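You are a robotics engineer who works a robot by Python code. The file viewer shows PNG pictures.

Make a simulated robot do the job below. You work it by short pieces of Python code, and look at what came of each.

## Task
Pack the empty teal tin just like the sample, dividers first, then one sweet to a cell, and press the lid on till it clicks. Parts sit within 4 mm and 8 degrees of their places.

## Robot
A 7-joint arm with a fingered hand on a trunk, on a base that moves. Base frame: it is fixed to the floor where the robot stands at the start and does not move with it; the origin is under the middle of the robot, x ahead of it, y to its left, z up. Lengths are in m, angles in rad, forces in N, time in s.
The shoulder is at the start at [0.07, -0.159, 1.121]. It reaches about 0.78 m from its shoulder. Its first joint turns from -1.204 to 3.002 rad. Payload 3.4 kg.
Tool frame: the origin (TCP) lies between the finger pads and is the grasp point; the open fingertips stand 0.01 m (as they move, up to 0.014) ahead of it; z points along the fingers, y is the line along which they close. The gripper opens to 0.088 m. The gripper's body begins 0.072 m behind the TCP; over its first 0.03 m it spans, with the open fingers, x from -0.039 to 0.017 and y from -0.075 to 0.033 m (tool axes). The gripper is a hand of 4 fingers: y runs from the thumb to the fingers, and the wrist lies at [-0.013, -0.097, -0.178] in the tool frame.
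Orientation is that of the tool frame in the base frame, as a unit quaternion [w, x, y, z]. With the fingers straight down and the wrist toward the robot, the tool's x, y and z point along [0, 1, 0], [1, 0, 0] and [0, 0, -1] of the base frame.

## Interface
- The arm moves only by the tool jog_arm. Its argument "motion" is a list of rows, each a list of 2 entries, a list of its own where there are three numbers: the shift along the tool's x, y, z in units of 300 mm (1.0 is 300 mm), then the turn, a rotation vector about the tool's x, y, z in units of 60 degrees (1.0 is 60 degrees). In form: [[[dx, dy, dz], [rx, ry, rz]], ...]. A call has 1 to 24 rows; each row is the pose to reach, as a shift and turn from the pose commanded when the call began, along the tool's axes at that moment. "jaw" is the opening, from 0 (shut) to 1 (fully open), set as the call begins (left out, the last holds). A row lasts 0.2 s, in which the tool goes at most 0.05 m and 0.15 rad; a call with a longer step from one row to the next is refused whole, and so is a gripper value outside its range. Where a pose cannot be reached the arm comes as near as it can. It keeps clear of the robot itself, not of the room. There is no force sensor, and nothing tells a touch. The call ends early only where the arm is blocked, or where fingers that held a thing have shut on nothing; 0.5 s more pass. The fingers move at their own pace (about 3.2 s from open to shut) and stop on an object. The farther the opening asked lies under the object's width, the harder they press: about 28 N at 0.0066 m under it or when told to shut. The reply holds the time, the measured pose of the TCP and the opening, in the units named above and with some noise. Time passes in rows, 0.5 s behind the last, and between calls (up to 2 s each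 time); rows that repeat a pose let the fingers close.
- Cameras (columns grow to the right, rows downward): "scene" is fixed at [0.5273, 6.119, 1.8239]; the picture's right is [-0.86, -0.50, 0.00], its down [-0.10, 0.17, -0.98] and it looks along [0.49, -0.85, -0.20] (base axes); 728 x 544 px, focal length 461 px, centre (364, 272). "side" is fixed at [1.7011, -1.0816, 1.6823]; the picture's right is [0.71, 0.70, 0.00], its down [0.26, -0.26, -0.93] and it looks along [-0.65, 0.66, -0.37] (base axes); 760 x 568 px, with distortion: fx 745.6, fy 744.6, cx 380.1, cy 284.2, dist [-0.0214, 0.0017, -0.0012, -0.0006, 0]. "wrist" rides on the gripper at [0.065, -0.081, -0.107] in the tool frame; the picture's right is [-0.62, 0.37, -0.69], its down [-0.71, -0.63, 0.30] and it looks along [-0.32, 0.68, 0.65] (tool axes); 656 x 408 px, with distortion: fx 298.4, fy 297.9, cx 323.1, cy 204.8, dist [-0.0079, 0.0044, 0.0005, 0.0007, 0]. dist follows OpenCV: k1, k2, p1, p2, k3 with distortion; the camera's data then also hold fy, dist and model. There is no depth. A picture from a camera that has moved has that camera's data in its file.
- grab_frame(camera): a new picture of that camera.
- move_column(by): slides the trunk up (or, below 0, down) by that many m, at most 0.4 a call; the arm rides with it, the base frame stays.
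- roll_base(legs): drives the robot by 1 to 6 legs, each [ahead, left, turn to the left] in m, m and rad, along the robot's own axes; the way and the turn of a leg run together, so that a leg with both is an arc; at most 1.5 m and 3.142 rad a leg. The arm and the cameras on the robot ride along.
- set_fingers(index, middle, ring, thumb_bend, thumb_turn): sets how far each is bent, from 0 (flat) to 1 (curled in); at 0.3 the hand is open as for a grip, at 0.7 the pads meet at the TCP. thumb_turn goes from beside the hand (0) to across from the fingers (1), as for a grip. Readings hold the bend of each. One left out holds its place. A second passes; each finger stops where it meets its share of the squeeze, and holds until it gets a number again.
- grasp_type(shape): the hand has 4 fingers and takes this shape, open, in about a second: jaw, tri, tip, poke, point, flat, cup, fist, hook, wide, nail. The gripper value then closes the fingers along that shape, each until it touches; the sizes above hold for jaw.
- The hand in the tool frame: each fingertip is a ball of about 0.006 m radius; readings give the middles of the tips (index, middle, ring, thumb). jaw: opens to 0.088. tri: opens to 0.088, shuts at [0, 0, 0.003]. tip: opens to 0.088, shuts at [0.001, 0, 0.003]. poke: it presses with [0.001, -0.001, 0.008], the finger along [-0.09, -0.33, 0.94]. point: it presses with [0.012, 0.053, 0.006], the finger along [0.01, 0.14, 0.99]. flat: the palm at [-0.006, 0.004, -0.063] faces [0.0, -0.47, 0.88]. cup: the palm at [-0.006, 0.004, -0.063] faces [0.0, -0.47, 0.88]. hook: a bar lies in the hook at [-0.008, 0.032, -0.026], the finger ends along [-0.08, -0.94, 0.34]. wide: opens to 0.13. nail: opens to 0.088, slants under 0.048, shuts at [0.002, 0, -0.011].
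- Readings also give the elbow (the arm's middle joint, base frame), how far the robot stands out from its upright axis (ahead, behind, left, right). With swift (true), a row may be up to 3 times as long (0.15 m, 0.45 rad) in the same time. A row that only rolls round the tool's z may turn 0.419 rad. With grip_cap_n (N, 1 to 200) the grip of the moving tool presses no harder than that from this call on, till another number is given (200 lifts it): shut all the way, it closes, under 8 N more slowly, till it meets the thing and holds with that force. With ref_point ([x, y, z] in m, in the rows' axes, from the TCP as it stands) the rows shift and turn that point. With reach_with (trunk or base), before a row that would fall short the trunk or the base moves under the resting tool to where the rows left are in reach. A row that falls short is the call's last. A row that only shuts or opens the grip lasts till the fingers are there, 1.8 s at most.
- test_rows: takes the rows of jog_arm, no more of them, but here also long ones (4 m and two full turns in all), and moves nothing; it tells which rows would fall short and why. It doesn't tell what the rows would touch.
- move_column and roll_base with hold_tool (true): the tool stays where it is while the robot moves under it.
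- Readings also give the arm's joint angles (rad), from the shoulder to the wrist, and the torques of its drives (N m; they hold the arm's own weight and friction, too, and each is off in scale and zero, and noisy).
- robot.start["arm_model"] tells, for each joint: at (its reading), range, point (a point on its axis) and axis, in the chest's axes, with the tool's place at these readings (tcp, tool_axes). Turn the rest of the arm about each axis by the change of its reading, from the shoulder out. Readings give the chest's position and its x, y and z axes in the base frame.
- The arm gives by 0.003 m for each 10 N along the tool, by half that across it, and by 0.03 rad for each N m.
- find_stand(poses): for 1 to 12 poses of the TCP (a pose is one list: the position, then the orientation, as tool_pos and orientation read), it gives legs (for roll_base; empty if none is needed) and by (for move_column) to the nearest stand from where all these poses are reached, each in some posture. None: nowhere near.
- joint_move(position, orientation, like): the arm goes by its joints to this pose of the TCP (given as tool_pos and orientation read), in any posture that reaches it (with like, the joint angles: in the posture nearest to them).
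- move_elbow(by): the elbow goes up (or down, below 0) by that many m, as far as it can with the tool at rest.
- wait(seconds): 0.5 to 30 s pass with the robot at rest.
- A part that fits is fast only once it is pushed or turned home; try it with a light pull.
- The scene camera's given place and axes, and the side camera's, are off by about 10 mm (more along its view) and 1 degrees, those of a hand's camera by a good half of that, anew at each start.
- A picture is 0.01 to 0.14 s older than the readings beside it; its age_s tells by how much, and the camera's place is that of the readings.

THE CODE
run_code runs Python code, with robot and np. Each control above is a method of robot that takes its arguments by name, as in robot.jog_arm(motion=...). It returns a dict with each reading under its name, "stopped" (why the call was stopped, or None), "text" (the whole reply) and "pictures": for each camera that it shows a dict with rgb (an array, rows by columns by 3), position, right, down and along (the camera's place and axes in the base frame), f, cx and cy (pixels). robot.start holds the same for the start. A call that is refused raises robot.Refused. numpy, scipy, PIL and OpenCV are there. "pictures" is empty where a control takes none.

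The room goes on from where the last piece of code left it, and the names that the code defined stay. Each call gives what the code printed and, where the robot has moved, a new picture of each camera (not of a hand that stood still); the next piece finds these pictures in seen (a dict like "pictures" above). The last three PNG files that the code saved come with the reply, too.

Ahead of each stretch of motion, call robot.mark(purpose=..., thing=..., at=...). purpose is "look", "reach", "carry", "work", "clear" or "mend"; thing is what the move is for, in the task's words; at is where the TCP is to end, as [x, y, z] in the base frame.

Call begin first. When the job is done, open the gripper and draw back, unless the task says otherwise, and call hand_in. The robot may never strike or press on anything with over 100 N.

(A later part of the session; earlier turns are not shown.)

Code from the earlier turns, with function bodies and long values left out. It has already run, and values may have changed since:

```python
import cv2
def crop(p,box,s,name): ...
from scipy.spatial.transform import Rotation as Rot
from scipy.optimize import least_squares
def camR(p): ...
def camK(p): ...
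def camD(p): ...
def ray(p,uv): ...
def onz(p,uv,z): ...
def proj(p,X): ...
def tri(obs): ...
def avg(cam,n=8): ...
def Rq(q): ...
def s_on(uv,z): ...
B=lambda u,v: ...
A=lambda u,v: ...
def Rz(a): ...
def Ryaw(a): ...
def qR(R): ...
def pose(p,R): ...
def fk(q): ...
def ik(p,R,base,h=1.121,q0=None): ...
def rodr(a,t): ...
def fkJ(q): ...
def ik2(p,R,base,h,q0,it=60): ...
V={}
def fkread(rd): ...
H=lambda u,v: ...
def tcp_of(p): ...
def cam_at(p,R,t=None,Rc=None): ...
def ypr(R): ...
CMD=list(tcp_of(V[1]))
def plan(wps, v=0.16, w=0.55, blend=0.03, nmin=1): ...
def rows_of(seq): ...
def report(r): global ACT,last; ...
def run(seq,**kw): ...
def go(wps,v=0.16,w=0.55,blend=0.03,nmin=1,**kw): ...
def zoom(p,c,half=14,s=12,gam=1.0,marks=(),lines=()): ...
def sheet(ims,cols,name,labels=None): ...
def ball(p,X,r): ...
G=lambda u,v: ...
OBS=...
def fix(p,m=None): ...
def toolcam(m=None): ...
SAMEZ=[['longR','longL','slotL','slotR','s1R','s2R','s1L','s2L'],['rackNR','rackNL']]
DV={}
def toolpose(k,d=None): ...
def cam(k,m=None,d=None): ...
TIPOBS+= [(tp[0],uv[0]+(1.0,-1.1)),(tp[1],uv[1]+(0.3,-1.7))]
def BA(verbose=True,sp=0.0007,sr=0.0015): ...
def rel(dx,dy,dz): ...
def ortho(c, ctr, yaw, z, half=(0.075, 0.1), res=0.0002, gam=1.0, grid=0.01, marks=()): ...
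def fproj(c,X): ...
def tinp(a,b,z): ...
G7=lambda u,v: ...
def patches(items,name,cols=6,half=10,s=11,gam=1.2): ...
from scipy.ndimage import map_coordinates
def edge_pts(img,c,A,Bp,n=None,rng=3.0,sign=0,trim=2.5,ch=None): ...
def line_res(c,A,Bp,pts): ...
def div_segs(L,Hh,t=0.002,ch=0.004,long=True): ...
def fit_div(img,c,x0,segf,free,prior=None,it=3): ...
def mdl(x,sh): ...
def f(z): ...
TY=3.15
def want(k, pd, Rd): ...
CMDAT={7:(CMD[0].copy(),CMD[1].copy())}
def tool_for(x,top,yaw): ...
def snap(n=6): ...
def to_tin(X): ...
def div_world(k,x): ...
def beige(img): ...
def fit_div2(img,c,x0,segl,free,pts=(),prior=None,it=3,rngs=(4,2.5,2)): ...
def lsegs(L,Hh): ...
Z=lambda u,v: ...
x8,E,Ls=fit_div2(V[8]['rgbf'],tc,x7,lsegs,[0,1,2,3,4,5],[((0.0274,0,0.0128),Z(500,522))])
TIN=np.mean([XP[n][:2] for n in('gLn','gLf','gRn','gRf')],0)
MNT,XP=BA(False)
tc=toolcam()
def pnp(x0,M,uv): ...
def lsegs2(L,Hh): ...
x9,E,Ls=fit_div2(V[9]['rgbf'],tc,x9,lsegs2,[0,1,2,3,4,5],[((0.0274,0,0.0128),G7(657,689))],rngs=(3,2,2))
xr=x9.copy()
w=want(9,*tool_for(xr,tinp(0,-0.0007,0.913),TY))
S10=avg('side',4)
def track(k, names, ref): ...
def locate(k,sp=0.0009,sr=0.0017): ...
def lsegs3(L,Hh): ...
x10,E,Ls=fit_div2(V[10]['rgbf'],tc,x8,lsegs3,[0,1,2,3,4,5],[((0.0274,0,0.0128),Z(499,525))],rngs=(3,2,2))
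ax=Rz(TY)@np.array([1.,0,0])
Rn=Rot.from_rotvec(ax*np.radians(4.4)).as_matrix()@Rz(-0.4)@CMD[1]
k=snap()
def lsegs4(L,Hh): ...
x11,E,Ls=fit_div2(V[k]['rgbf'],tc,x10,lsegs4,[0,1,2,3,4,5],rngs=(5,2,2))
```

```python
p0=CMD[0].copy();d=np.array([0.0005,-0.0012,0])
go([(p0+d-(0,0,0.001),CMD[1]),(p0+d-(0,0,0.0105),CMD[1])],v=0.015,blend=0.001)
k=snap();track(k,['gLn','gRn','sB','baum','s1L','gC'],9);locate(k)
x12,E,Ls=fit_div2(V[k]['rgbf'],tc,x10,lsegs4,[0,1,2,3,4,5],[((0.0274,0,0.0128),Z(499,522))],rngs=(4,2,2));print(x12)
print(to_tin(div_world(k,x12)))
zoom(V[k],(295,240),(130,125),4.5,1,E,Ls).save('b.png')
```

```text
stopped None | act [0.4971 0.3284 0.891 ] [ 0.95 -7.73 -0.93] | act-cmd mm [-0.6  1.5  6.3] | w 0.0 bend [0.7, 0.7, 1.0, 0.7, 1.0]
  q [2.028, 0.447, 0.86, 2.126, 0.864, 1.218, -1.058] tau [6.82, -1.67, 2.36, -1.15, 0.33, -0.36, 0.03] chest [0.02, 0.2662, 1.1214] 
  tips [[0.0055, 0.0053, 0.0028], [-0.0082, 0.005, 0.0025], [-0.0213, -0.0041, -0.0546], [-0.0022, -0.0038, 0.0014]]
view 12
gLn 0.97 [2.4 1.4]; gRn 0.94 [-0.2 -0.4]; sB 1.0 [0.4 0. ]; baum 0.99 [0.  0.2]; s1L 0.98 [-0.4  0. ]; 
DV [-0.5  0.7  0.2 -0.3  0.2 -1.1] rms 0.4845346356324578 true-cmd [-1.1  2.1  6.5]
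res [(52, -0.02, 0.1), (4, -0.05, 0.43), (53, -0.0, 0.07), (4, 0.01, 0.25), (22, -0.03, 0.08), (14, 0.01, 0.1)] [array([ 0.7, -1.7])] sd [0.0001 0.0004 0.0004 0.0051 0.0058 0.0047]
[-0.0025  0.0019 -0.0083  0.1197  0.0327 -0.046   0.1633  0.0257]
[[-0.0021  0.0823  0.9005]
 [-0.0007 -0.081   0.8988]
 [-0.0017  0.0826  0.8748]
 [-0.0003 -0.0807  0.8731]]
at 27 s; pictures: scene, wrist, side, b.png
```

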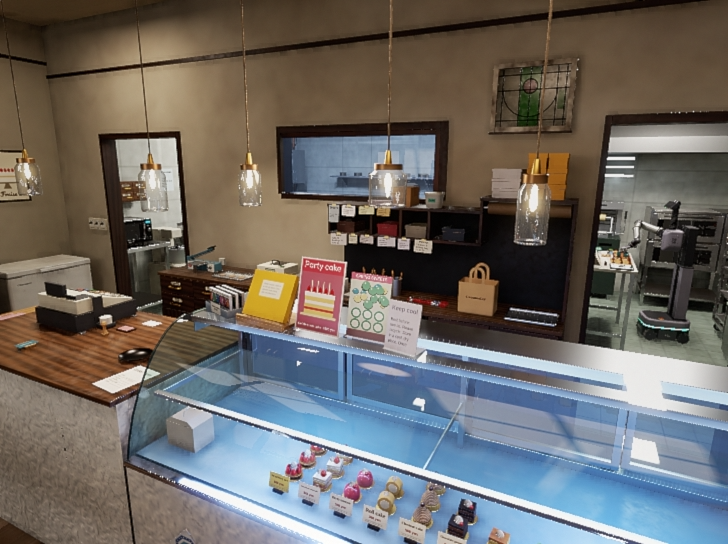

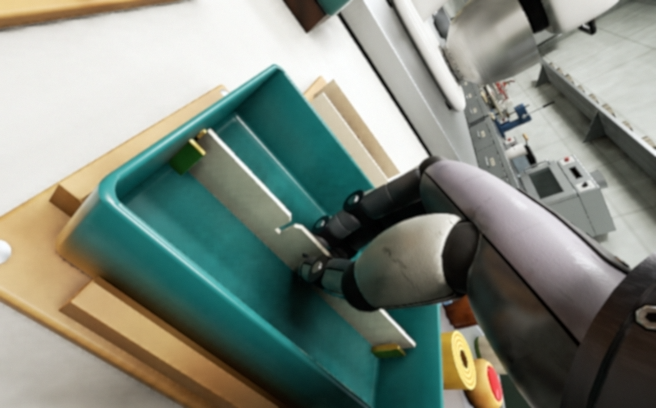

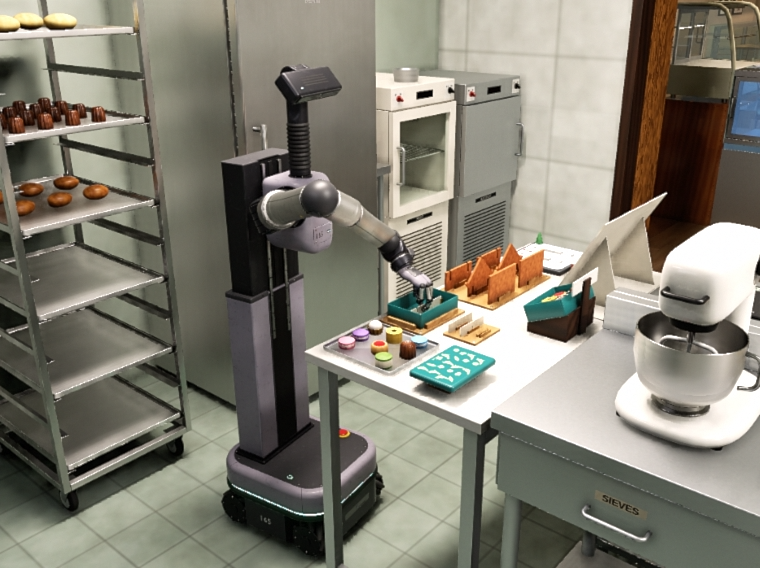

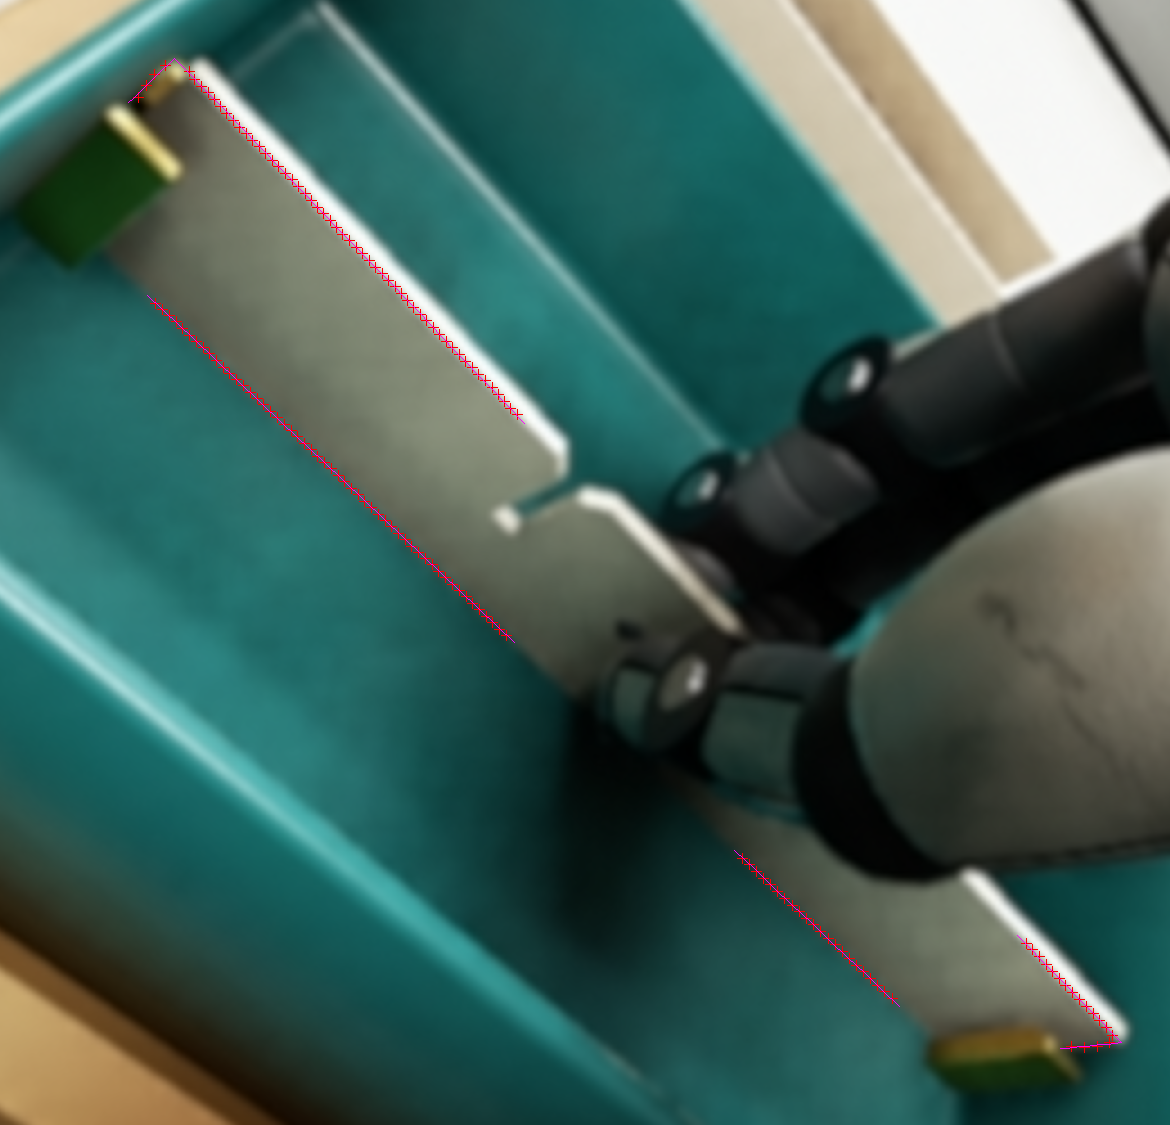

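```python
def on_tinx(c,uv,a):
    d=ray(c,uv)@Rz(TY);o=to_tin(c['position']);return o+d*(a-o[0])/d[0]
print('guide foot',on_tinx(cam(12),Z(70,270),-0.0056),'guide top',on_tinx(cam(12),Z(172,182),-0.0056),'div bottom',on_tinx(cam(12),Z(148,296),-0.001),on_tinx(cam(12),Z(893,1000),-0.001),'div top',on_tinx(cam(12),Z(192,74),-0.001),on_tinx(cam(12),Z(1120,1042),-0.001))
print(tri([(cam(2),G(340,450)+(-22+200/14,-22+495/14)),(cam(7),G7(258,618)),(cam(9),G7(328,567)),(cam(12),Z(70,270))]))
```

```text
guide foot [-0.0056  0.0752  0.873 ] guide top [-0.0056  0.075   0.892 ] div bottom [-0.001   0.0684  0.8727] [-0.001  -0.0656  0.8728] div top [-0.001   0.0806  0.8988] [-0.001  -0.0818  0.8981]
(array([0.4896, 0.4005, 0.8725]), [array([-0.1705, -0.0412]), array([ 0.0633, -0.5571]), array([-0.5956, -0.0095]), array([0.8097, 0.7409])])
at 27 s; pictures: none, as the robot has not moved
```

```python
robot.mark(purpose='clear',thing='long divider',at=(CMD[0]+(0,0,0.006)).tolist())
p0=CMD[0].copy();Rc=CMD[1]
run([(p0+(0,0,z),Rc) for z in (0.0025,0.0038,0.0045,0.006)],jaw=0.24)
s2c=(XP['s2L']+XP['s2R'])/2;s1c=(XP['s1L']+XP['s1R'])/2;print(s1c,s2c,np.linalg.norm(XP['s2L']-XP['s2R']),np.linalg.norm(XP['s1L']-XP['s1R']))
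OFF=np.array([-0.0005,0.0010,0.0023]);DY=3.1
g2=s2c-Ryaw(DY)@np.array([0.019,-0.0005,0])+(0,0,-0.005)
robot.mark(purpose='reach',thing='short divider',at=g2.tolist())
go([(np.r_[p0[:2],0.94],Rc),(np.r_[g2[:2],0.94]-OFF,Ryaw(DY)),(g2+(0,0,0.022)-OFF,Ryaw(DY))],v=0.13,blend=0.02)
k=snap();S13=avg('side',6)
crop(V[k],(0,0,440,408),3,'a.png');crop(S13,(380,260,510,350),9,'b.png')
```

```text
stopped None | act [0.4974 0.3281 0.8926] [ 0.98 -7.43 -1.05] | act-cmd mm [-0.4  1.1  2. ] | w 0.0209 bend [0.6, 0.61, 0.96, 0.6, 1.0]
  q [2.037, 0.449, 0.862, 2.131, 0.874, 1.218, -1.063] tau [11.21, -0.1, 4.43, -1.9, -0.34, 0.3, 0.02] chest [0.021, 0.2679, 1.122] 
  tips [[0.0069, 0.0171, 0.0031], [-0.0079, 0.0162, 0.0031], [-0.0208, -0.0063, -0.0481], [-0.0005, -0.0174, 0.0019]]
[0.6221 0.3333 0.8952] [0.6576 0.3351 0.8952] 0.10696369618206115 0.10601396275280331
stopped None | act [0.6597 0.3162 0.912 ] [3.12 0.01 0.18] | act-cmd mm [0.1 1.  2. ] | w 0.0217 bend [0.6, 0.61, 0.95, 0.6, 1.0]
  q [1.923, 0.419, 0.908, 1.395, 1.325, 0.855, -1.834] tau [14.37, -0.38, 4.56, -2.9, -0.34, -0.09, 0.08] chest [0.0219, 0.2667, 1.1201] 
  tips [[0.0069, 0.0171, 0.0031], [-0.0079, 0.0162, 0.0031], [-0.0212, -0.0055, -0.0478], [-0.0005, -0.0174, 0.0019]]
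view 13
at 32 s; pictures: scene, wrist, side, a.png, b.png
```

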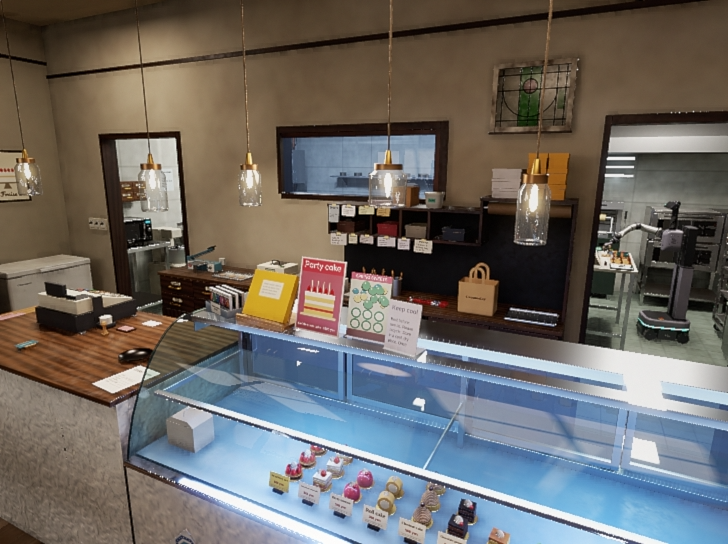

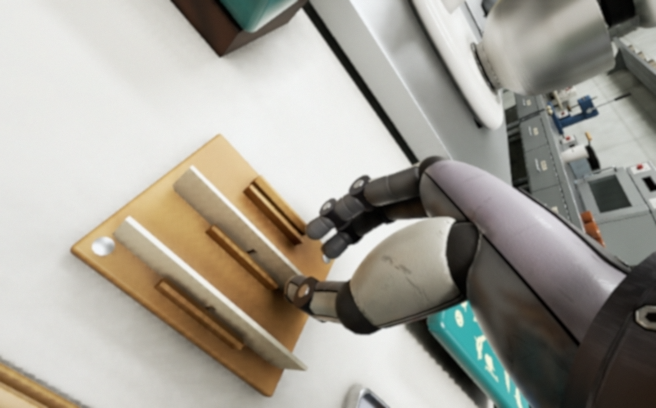

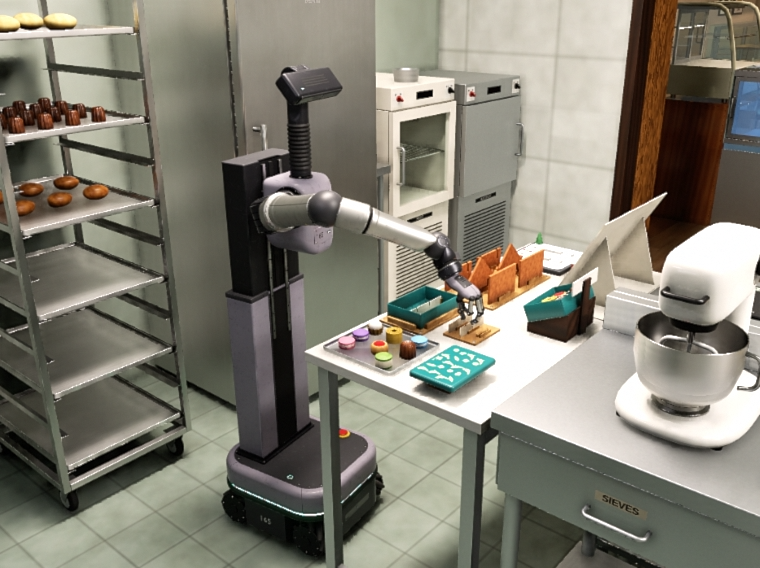

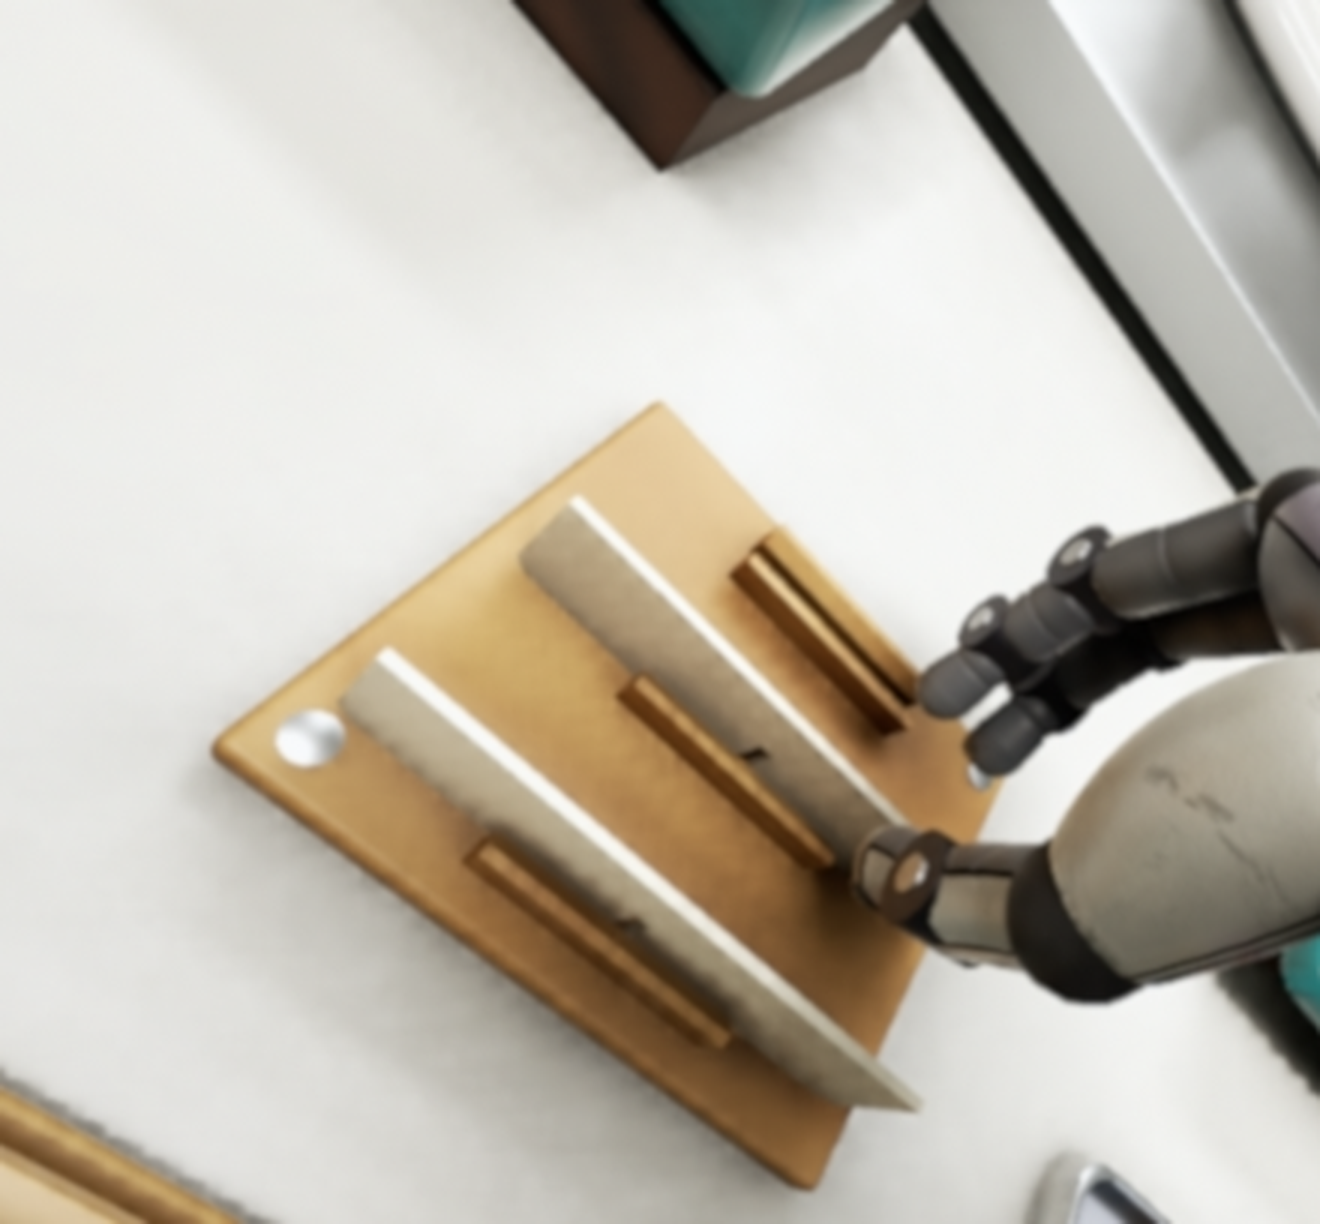

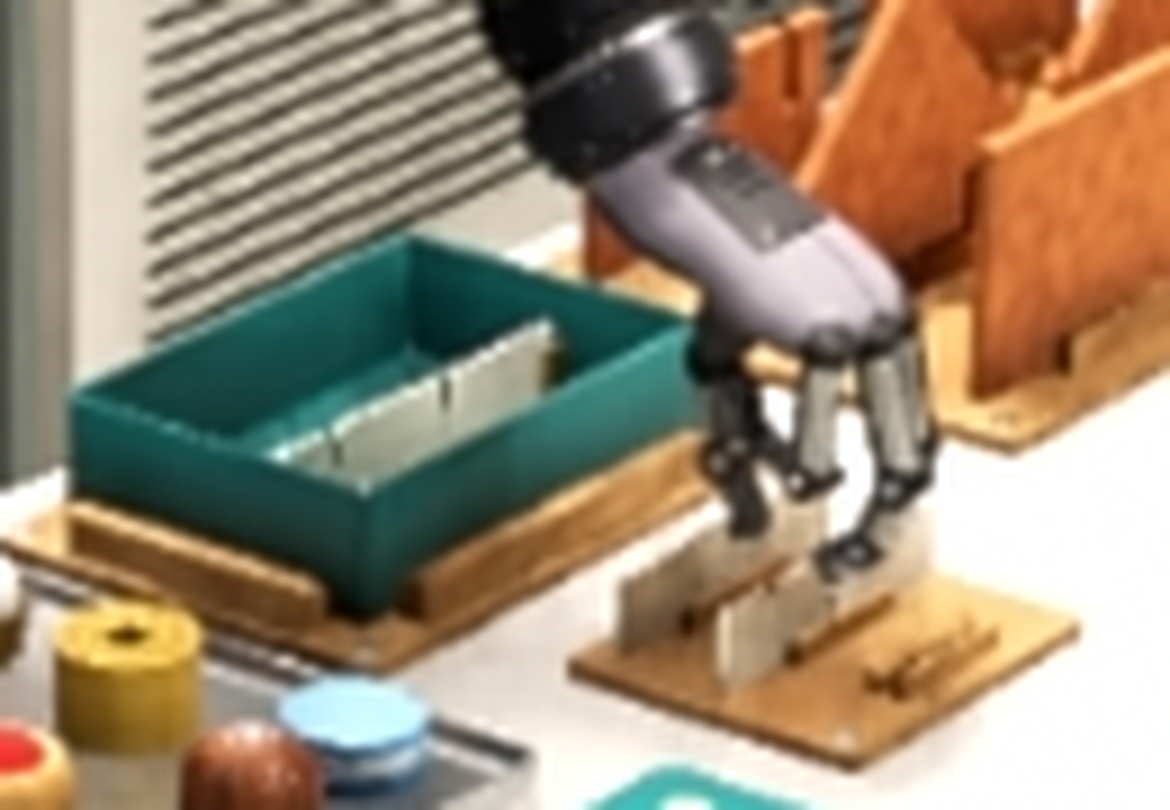

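```python
for n,uv in {'rackS':G(310,738),'sB':G(662,174),'s1L':G(383,651),'s2L':G(576,498),'s1R':G(921,1107)}.items(): print(n,(proj(cam(13),XP[n])-uv).round(1));OBS[n][13]=uv
locate(13);t,R=toolpose(13)
for n in('s2L','s2R'):print(R.T@(XP[n]-t))
m=R.T@(s2c-t);print(m)
assert abs(m[1])<0.003 and abs(m[0]-0.019)<0.003
run(plan([(rel(m[0]-0.019,m[1]-0.0003,m[2]+0.005),CMD[1])],v=0.05))
k=snap(3)
r=run([tuple(CMD)],jaw=0.0,grip_cap_n=14)
k=snap(3)
sheet([zoom(V[k-1],(290,240),(150,130),2.2),zoom(V[k],(290,240),(150,130),2.2)],2,'a.png')
```

```text
rackS [0.5 0.9]
sB [-0.4  0.7]
s1L [0.3 1.3]
s2L [-0.6  0.7]
s1R [ 0.  -1.3]
DV [ 0.3 -0.2 -0.8 -0.9 -0.2  2.8] rms 0.3026857194515049 true-cmd [0.4 0.9 1.3]
[ 0.0726 -0.0009  0.0162]
[-0.0344 -0.0017  0.0158]
[ 0.0191 -0.0013  0.016 ]
stopped None | act [0.658  0.3172 0.8915] [3.16 0.04 0.15] | act-cmd mm [-0.   2.   2.6] | w 0.0217 bend [0.6, 0.61, 0.95, 0.6, 1.0]
  q [1.892, 0.408, 0.888, 1.396, 1.281, 0.829, -1.784] tau [13.53, -0.26, 4.57, -3.25, -0.25, -0.14, -0.02] chest [0.0219, 0.2666, 1.1201] 
  tips [[0.0069, 0.0171, 0.0031], [-0.0079, 0.0162, 0.0031], [-0.0212, -0.0055, -0.0478], [-0.0005, -0.0174, 0.0019]]
view 14
stopped None | act [0.6585 0.3172 0.8913] [3.17 0.02 0.16] | act-cmd mm [0.5 2.  2.4] | w 0.0 bend [0.7, 0.71, 0.99, 0.69, 1.0]
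  q [1.892, 0.408, 0.888, 1.396, 1.281, 0.829, -1.784] tau [13.64, -1.19, 4.62, -2.55, -0.03, 0.0, 0.03] chest [0.0223, 0.2667, 1.1201] 
  tips [[0.0078, 0.0026, 0.0029], [-0.008, 0.0035, 0.0028], [-0.0211, -0.0058, -0.0511], [0.0, -0.0058, 0.0024]]
view 15
at 35 s; pictures: scene, wrist, side, a.png
```

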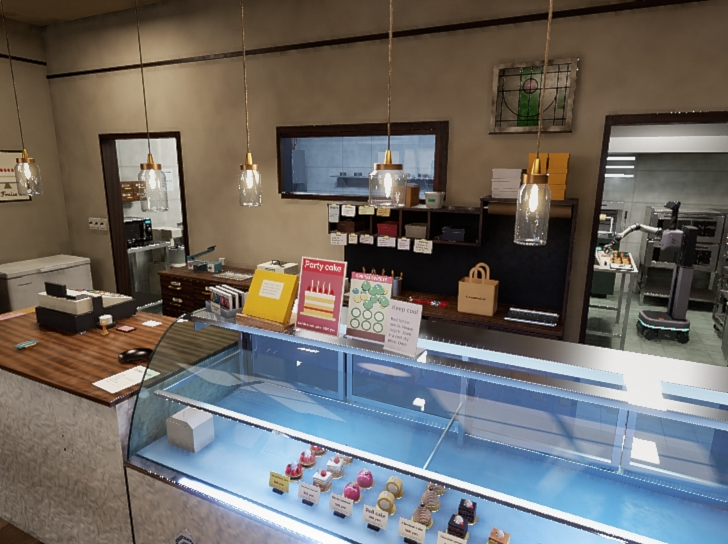

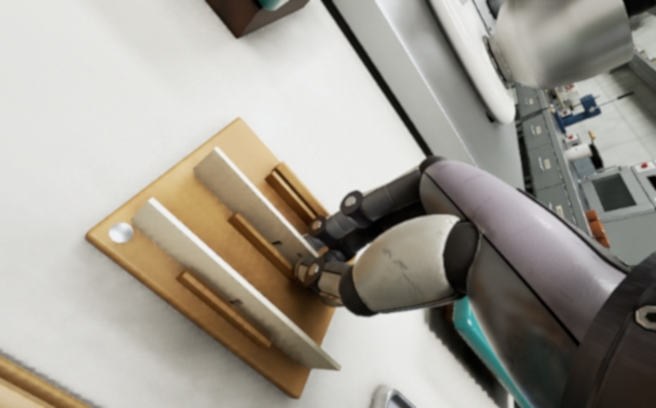

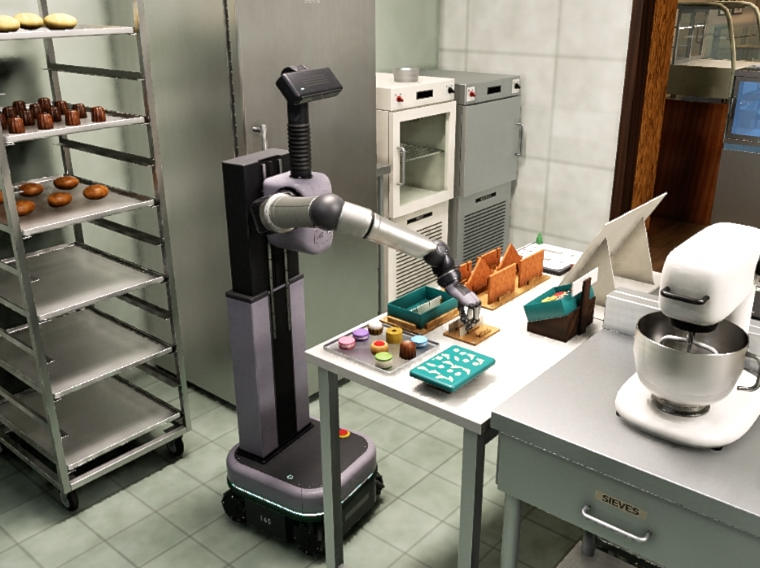

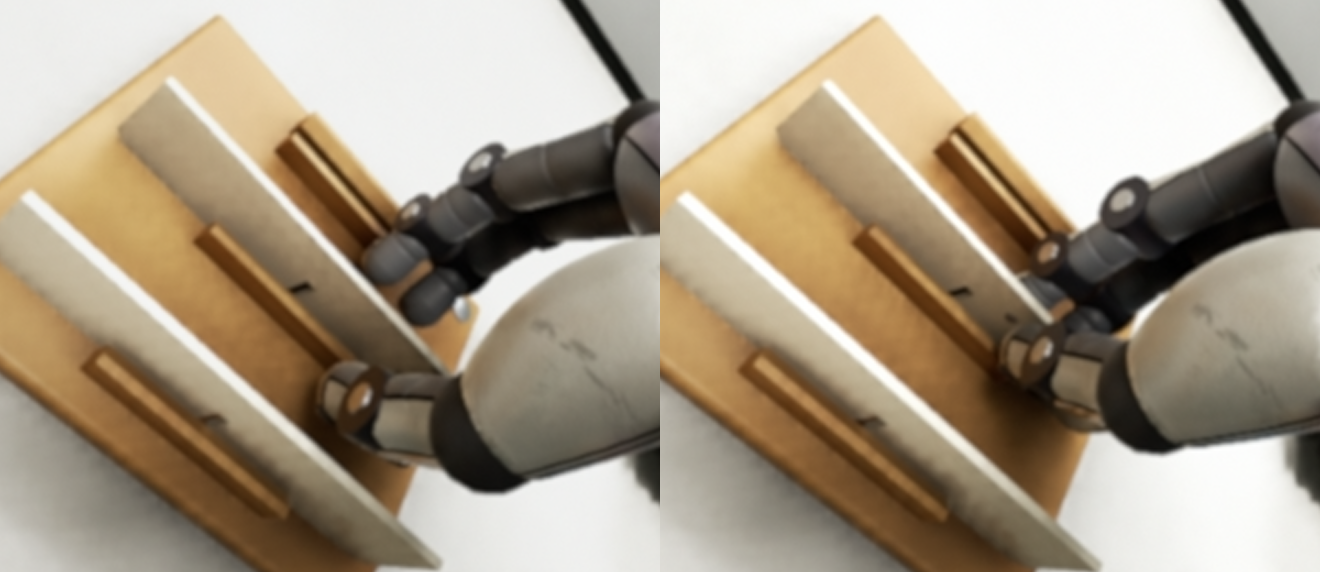

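```python
robot.mark(purpose='carry',thing='short divider',at=tinp(-0.019,0.027,0.893).tolist())
p0=CMD[0].copy()
wps=[(p0+(0,0,0.045),CMD[1]),(p0+(-0.03,0.006,0.066),Ryaw(-15)),(tinp(0.0,0.024,0.952)-OFF,Ryaw(TY-80)),(tinp(-0.018,0.027,0.94)-OFF,Ryaw(TY-90))]
print(robot.test_rows(motion=rows_of(wps+[(tinp(-0.018,0.027,0.89)-OFF,Ryaw(TY-90))]))['text']);print(len(plan(wps,v=0.12,w=0.6,blend=0.015)))
go(wps,v=0.12,w=0.6,blend=0.015)
k=snap();S16=avg('side',6)
crop(V[k],(40,0,480,408),3,'a.png');crop(S16,(370,240,490,340),9,'b.png')
```

```text
every row is in reach
fingertips at the last pose, as now bent (base frame): [[0.488, 0.35, 0.885], [0.472, 0.349, 0.885], [0.459, 0.358, 0.939], [0.48, 0.359, 0.886]]
17
stopped None | act [0.4801 0.3539 0.9399] [-87.05   0.11   0.01] | act-cmd mm [0.2 2.8 2.2] | w 0.0 bend [0.7, 0.71, 1.0, 0.69, 1.0]
  q [2.023, 0.031, 0.965, 1.433, 1.981, 1.742, -0.272] tau [12.17, 0.9, 3.62, -3.22, -0.12, 0.36, 0.03] chest [0.0215, 0.2671, 1.1206] 
  tips [[0.0079, 0.004, 0.003], [-0.0061, 0.003, 0.0028], [-0.0214, -0.0032, -0.0564], [0.0012, -0.0062, 0.0013]]
view 16
at 39 s; pictures: scene, wrist, side, a.png, b.png
```

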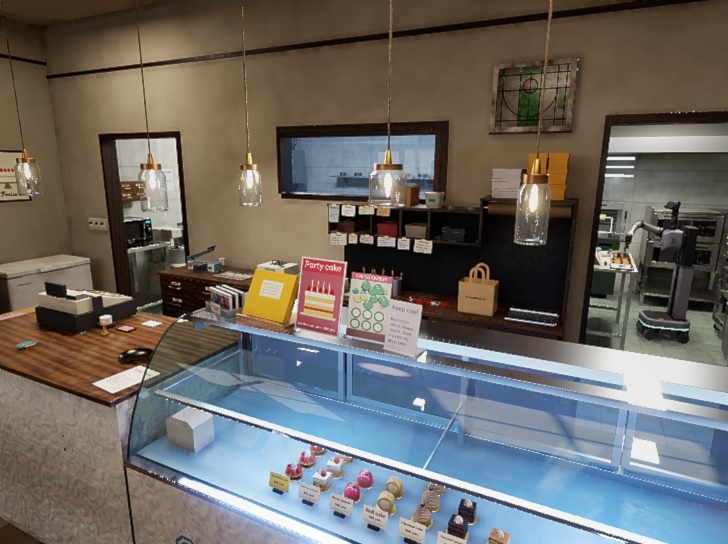

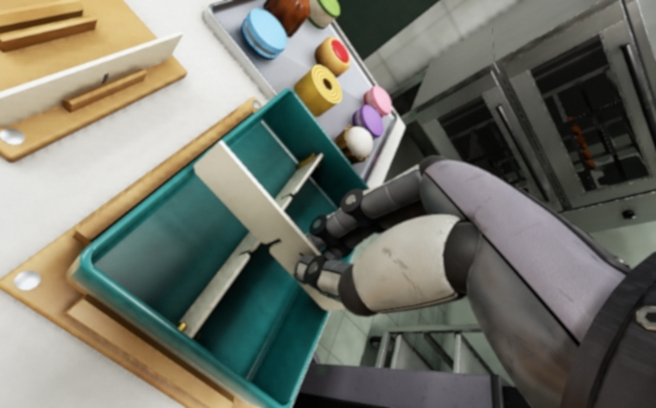

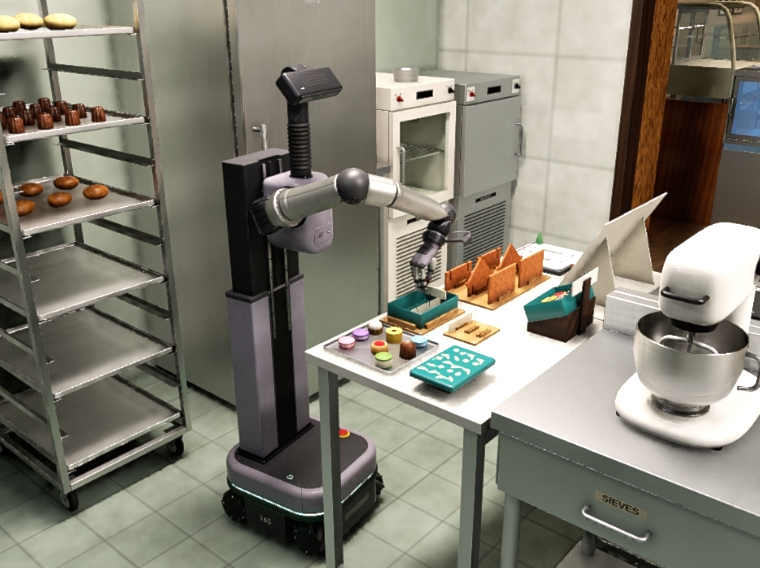

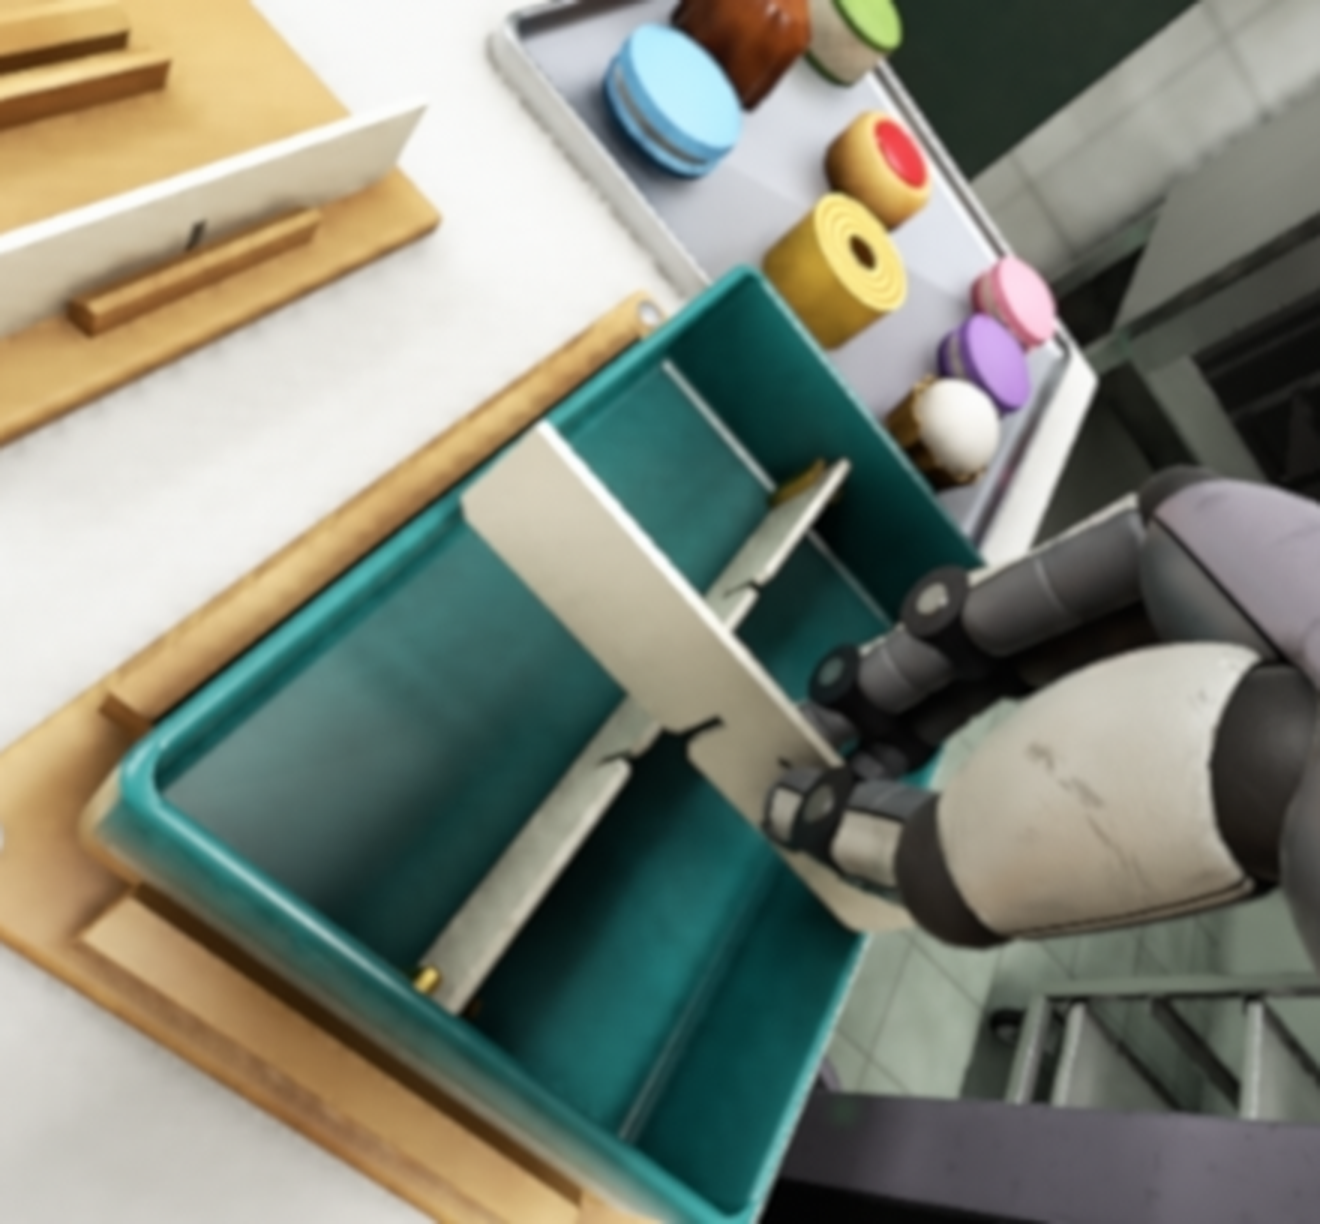

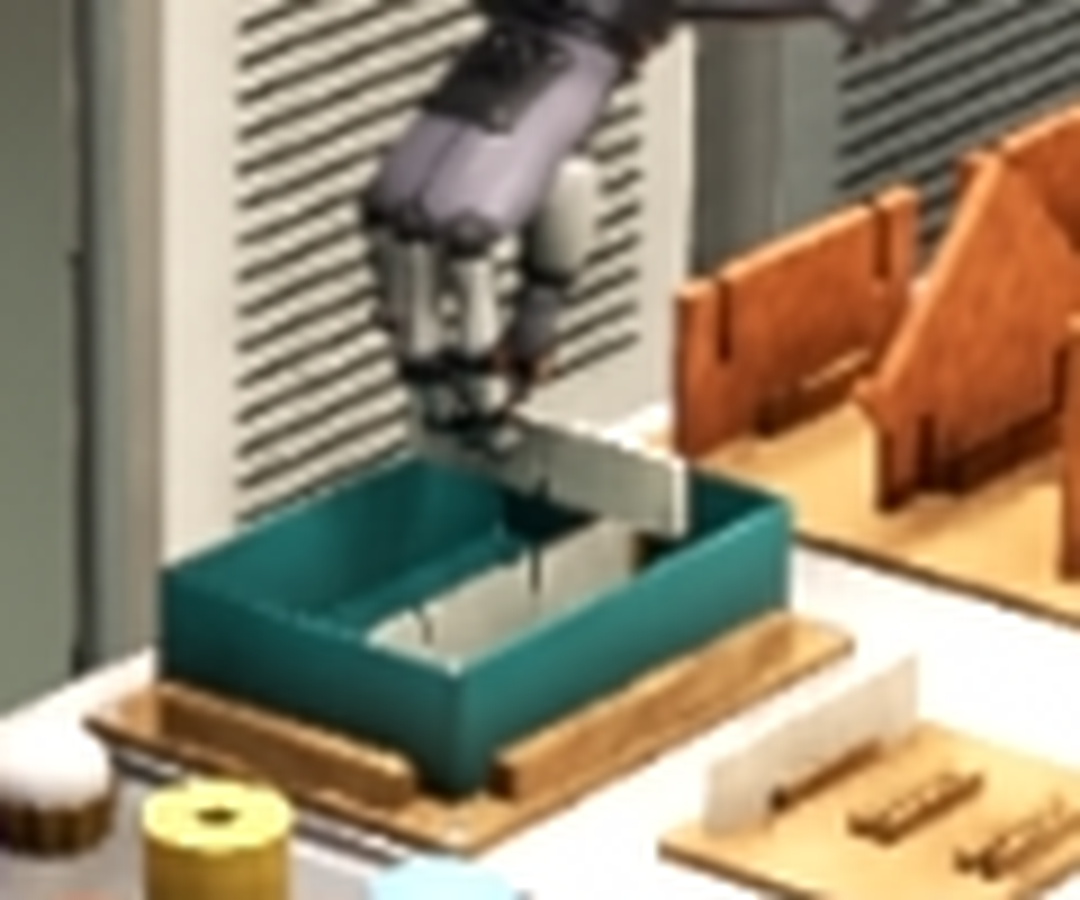

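```python
G4=lambda u,v:G(u,v)+(40,0)
def blob(k,uv,fn,rad=30):
    img=V[k]['rgbf'];m=fn(img[...,0],img[...,1],img[...,2]).astype(np.float32);s=4
    m=cv2.resize(m,None,fx=s,fy=s,interpolation=cv2.INTER_CUBIC)>0
    from scipy.ndimage import label,binary_fill_holes
    L,_=label(binary_fill_holes(m));l=L[int((uv[1]+.5)*s),int((uv[0]+.5)*s)];yy,xx=np.nonzero(L==l)
    return np.array([(xx.mean()+.5)/s-.5,(yy.mean()+.5)/s-.5]),len(xx)/16
red=lambda r,g,b:0.52*r-g
for k,uv in ((1,H(280,490)),(7,G7(1177,1168)),(16,G4(902,152)),(9,G7(1280,1158))):
    c_,a=blob(k,uv,red);print(k,c_-uv,a);OBS.setdefault('jam',{})[k]=c_
items=[('rackS',16,np.array([12,137.])),('s1R',16,G4(428,104)),('rackNR',16,G4(441,215)),('baum',16,G4(863,252)),('bS1',16,G4(649,314)),('bS1',1,H(79,249)),('bS2',16,np.array([27,280.])),('bS2',7,G7(418,382)),('bS2',10,np.array([219,100.5])),('rackNL',16,np.array([11,160.])),
('LR',16,G4(846,461)),('LslotL',16,G4(637,752)),('LslotR',16,G4(760,587)),('SslotTop',16,G4(720,721))]
patches(items,'a.png',cols=6,half=12,s=10)
```

```text
1 [-0.3432  0.9683] 645.875
7 [0.0831 0.0877] 332.6875
16 [-0.3805  0.3123] 181.375
9 [ 0.2403 -0.5544] 262.875
at 39 s; pictures: a.png
```

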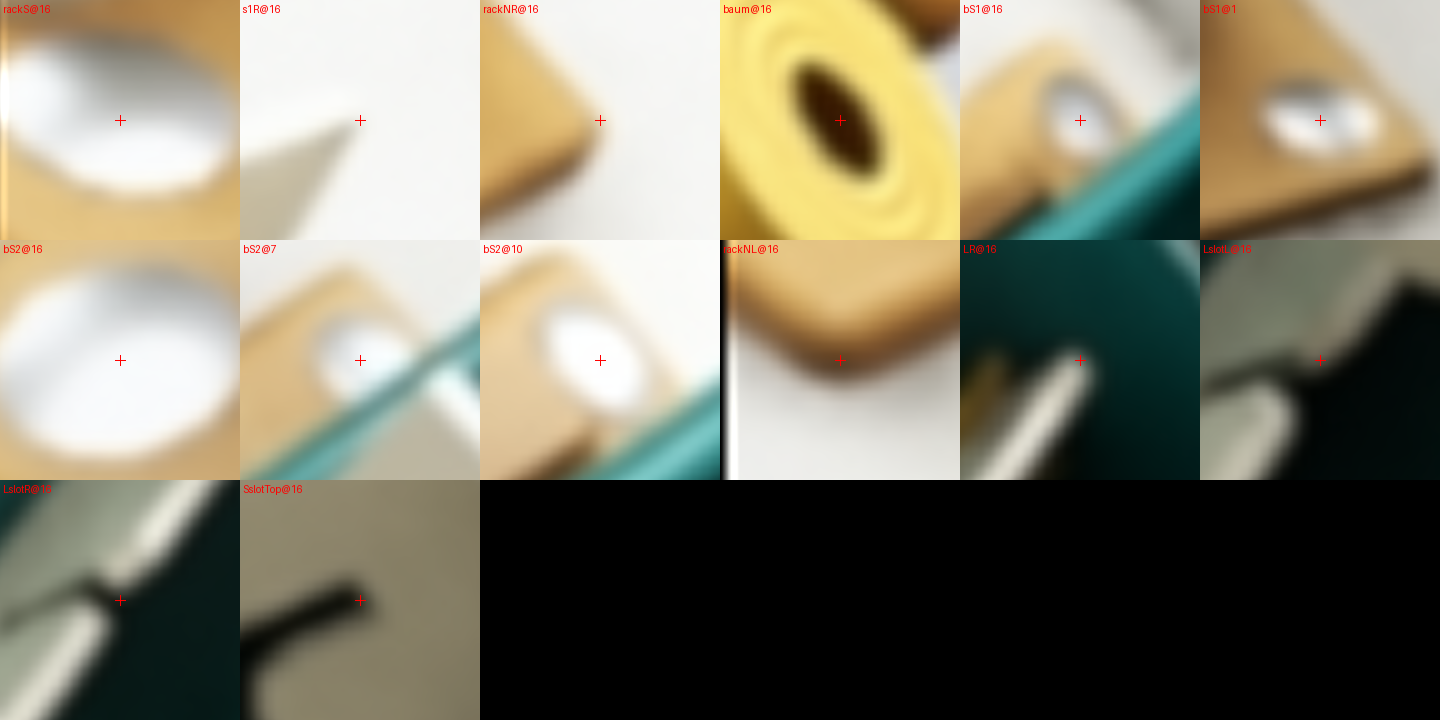

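```python
cor={('rackS',16):(-.6,-.5),('s1R',16):(.3,-1.3),('rackNR',16):(.7,.4),('baum',16):(-.3,.1),('bS1',16):(.2,-.1),('bS1',1):(.1,0),('bS2',16):(.3,.1),('bS2',7):(.5,.8),('bS2',10):(-.7,0),('rackNL',16):(0,0)}
for n,k,uv in items:
    if (n,k) in cor: OBS.setdefault(n,{})[k]=uv+cor[(n,k)]
def rim_sides(T):
    cx,cy,yw,a,b,z=T[:6];c,s_=np.cos(yw),np.sin(yw);M=np.array([[c,-s_,0],[s_,c,0],[0,0,1]]);P_=lambda u,v:M@(u,v,0)+(cx,cy,z);m=0.008
    return {'far':(P_(a,-b+m),P_(a,b-m),M@(1,0,0)),'near':(P_(-a,-b+m),P_(-a,b-m),M@(-1,0,0)),'left':(P_(-a+m,b),P_(a-m,b),M@(0,1,0)),'right':(P_(-a+m,-b),P_(a-m,-b),M@(0,-1,0))}
def sil(c,A,Bp,nout,r):
    n=np.cross(A-c['position'],Bp-c['position']);n/=np.linalg.norm(n)
    if n@(nout+(0,0,1))<0:n=-n
    return A+r*n,Bp+r*n,n
def rim_edges(k,T,rng=3):
    c=cam(k);img=V[k]['rgbf'];out={}
    for nm,(A_,B_,no) in rim_sides(T).items():
        if (c['position']-A_)@no>-0.004: continue
        a,b,n=sil(c,A_,B_,no,0.0012)
        ts=np.linspace(0,1,60);Xs=a+ts[:,None]*(b-a);dep=(Xs-c['position'])@c['along'];uv=fproj(c,Xs);ok=(dep>0.03)&(uv[:,0]>6)&(uv[:,0]<650)&(uv[:,1]>6)&(uv[:,1]<402)
        if ok.sum()<5:continue
        a,b=Xs[ok][0],Xs[ok][-1];ua,ub=fproj(c,a),fproj(c,b);t=(ub-ua)/np.linalg.norm(ub-ua);nr=np.array([-t[1],t[0]]);sg=np.sign((fproj(c,(a+b)/2+0.001*n)-fproj(c,(a+b)/2))@nr)
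        E=edge_pts(img,c,a,b,rng=rng,sign=sg,ch=(2,-.5,-.5))
        if len(E)<5:continue
        sm=lambda q:np.stack([map_coordinates(img[...,j],[q[:,1],q[:,0]],order=1) for j in range(3)],1)
        i_=sm(E-sg*nr*2.5);o_=sm(E+sg*nr*2.5);good=(i_[:,0]<0.7*i_[:,1])&(o_[:,0]>0.92*o_[:,1])&(o_[:,0]>110)
        if good.sum()>=6: out[nm]=E[good]
    return out
def rim_res(c,T,nm,E):
    A_,B_,no=rim_sides(T)[nm];a,b,n=sil(c,A_,B_,no,0.0012);sg=np.sign(np.cross(a-c['position'],b-c['position'])@n)
    return line_res(c,a,b,E)*sg-T[6]
TM=np.array([TIN[0],TIN[1],np.radians(TY),0.056,0.0843,0.910,0.]);RIM={}
def BA2(ks,verbose=False,sp=0.0007,sr=0.0015):
    global MNT,XP,TM
    names=[n for n in OBS if sum(k in ks for k in OBS[n])>=2];X0=np.array([XP[n] if n in XP else tri([(cam(k),uv) for k,uv in OBS[n].items()])[0] for n in names]);nk=13+6*len(ks)
    def f(x):
        m=x[:6];T=x[6:13];D=x[13:nk].reshape(-1,6);X=dict(zip(names,x[nk:].reshape(-1,3)));out=[m[:3]/0.004,m[3:]/0.008,D[:,:3].ravel()/sp,D[:,3:].ravel()/sr,[T[6]/0.3]]
        for k,d in zip(ks,D):
            ns=[n for n in names if k in OBS[n]];c=cam(k,m,d)
            if ns: out.append(((fproj(c,np.array([X[n] for n in ns]))-np.array([OBS[n][k] for n in ns]))/0.45).ravel())
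            for nm,E in RIM.get(k,{}).items(): out.append(rim_res(c,T,nm,E)/0.3/np.sqrt(len(E)/4))
        out.append(((fproj(toolcam(m),np.array([a for a,b in TIPOBS]))-np.array([b for a,b in TIPOBS]))/0.8).ravel())
        for g in SAMEZ:
            z=np.array([X[n][2] for n in g if n in X]);out.append((z-z.mean())/0.0002)
        return np.concatenate(out)
    x0=np.r_[MNT,TM,np.concatenate([DV.get(k,np.zeros(6)) for k in ks]),X0.ravel()];xs=np.full(len(x0),0.001);xs[12]=1
    s=least_squares(f,x0,loss='soft_l1',f_scale=2,x_scale=xs,max_nfev=8)
    C=np.linalg.inv(s.jac.T@s.jac);XP.update(zip(names,s.x[nk:].reshape(-1,3)));DV.update(zip(ks,s.x[13:nk].reshape(-1,6)));MNT=s.x[:6];TM=s.x[6:13]
    print('mount',MNT,'sd',np.sqrt(np.diag(C))[:6],'cost',s.cost,'\ntin',TM,np.degrees(TM[2]),np.sqrt(np.diag(C))[6:13])
    for k in ks: print(k,(DV[k]*1e3).round(1),{nm:(len(E),round(float(np.mean(rim_res(cam(k),TM,nm,E))),2),round(float(np.std(rim_res(cam(k),TM,nm,E))),2)) for nm,E in RIM.get(k,{}).items()})
    if verbose:
        for n in names: print(n,XP[n],{k:np.round(proj(cam(k),XP[n])-uv,1).tolist() for k,uv in OBS[n].items()})
SAMEZ.append(['bS1','bS2'])
KS=[1,2,3,4,5,7,8,9,10,12,13,16]
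BA2(KS)
def get_rim(k,rng=3):
    o=rim_edges(k,TM,rng)
    for nm in list(o):
        E=o[nm];u=cv2.undistortPoints(E.reshape(-1,1,2),camK(V[k]),camD(V[k])).reshape(-1,2)*298
        vx,vy,x0,y0=cv2.fitLine(u.astype(np.float32),cv2.DIST_L1,0,.01,.001).ravel();d=(u[:,0]-x0)*vy-(u[:,1]-y0)*vx;o[nm]=E[np.abs(d)<0.5]
    RIM[k]=o
for k in (2,7,8,9,10,12,16): get_rim(k,4)
BA2(KS,True)
sheet([zoom(V[k],(210,230),(210,180),1.7,1,np.concatenate(list(RIM[k].values()))[::3]) for k in (2,7,9,16)],2,'a.png')
```

```text
Traceback (most recent call last):
  File "code38", line 52, in <module>
    BA2(KS)
    ~~~^^^^
  File "code38", line 45, in BA2
    C=np.linalg.inv(s.jac.T@s.jac);XP.update(zip(names,s.x[nk:].reshape(-1,3)));DV.update(zip(ks,s.x[13:nk].reshape(-1,6)));MNT=s.x[:6];TM=s.x[6:13]
numpy.linalg.LinAlgError: Singular matrix
at 39 s; pictures: none, as the robot has not moved
```

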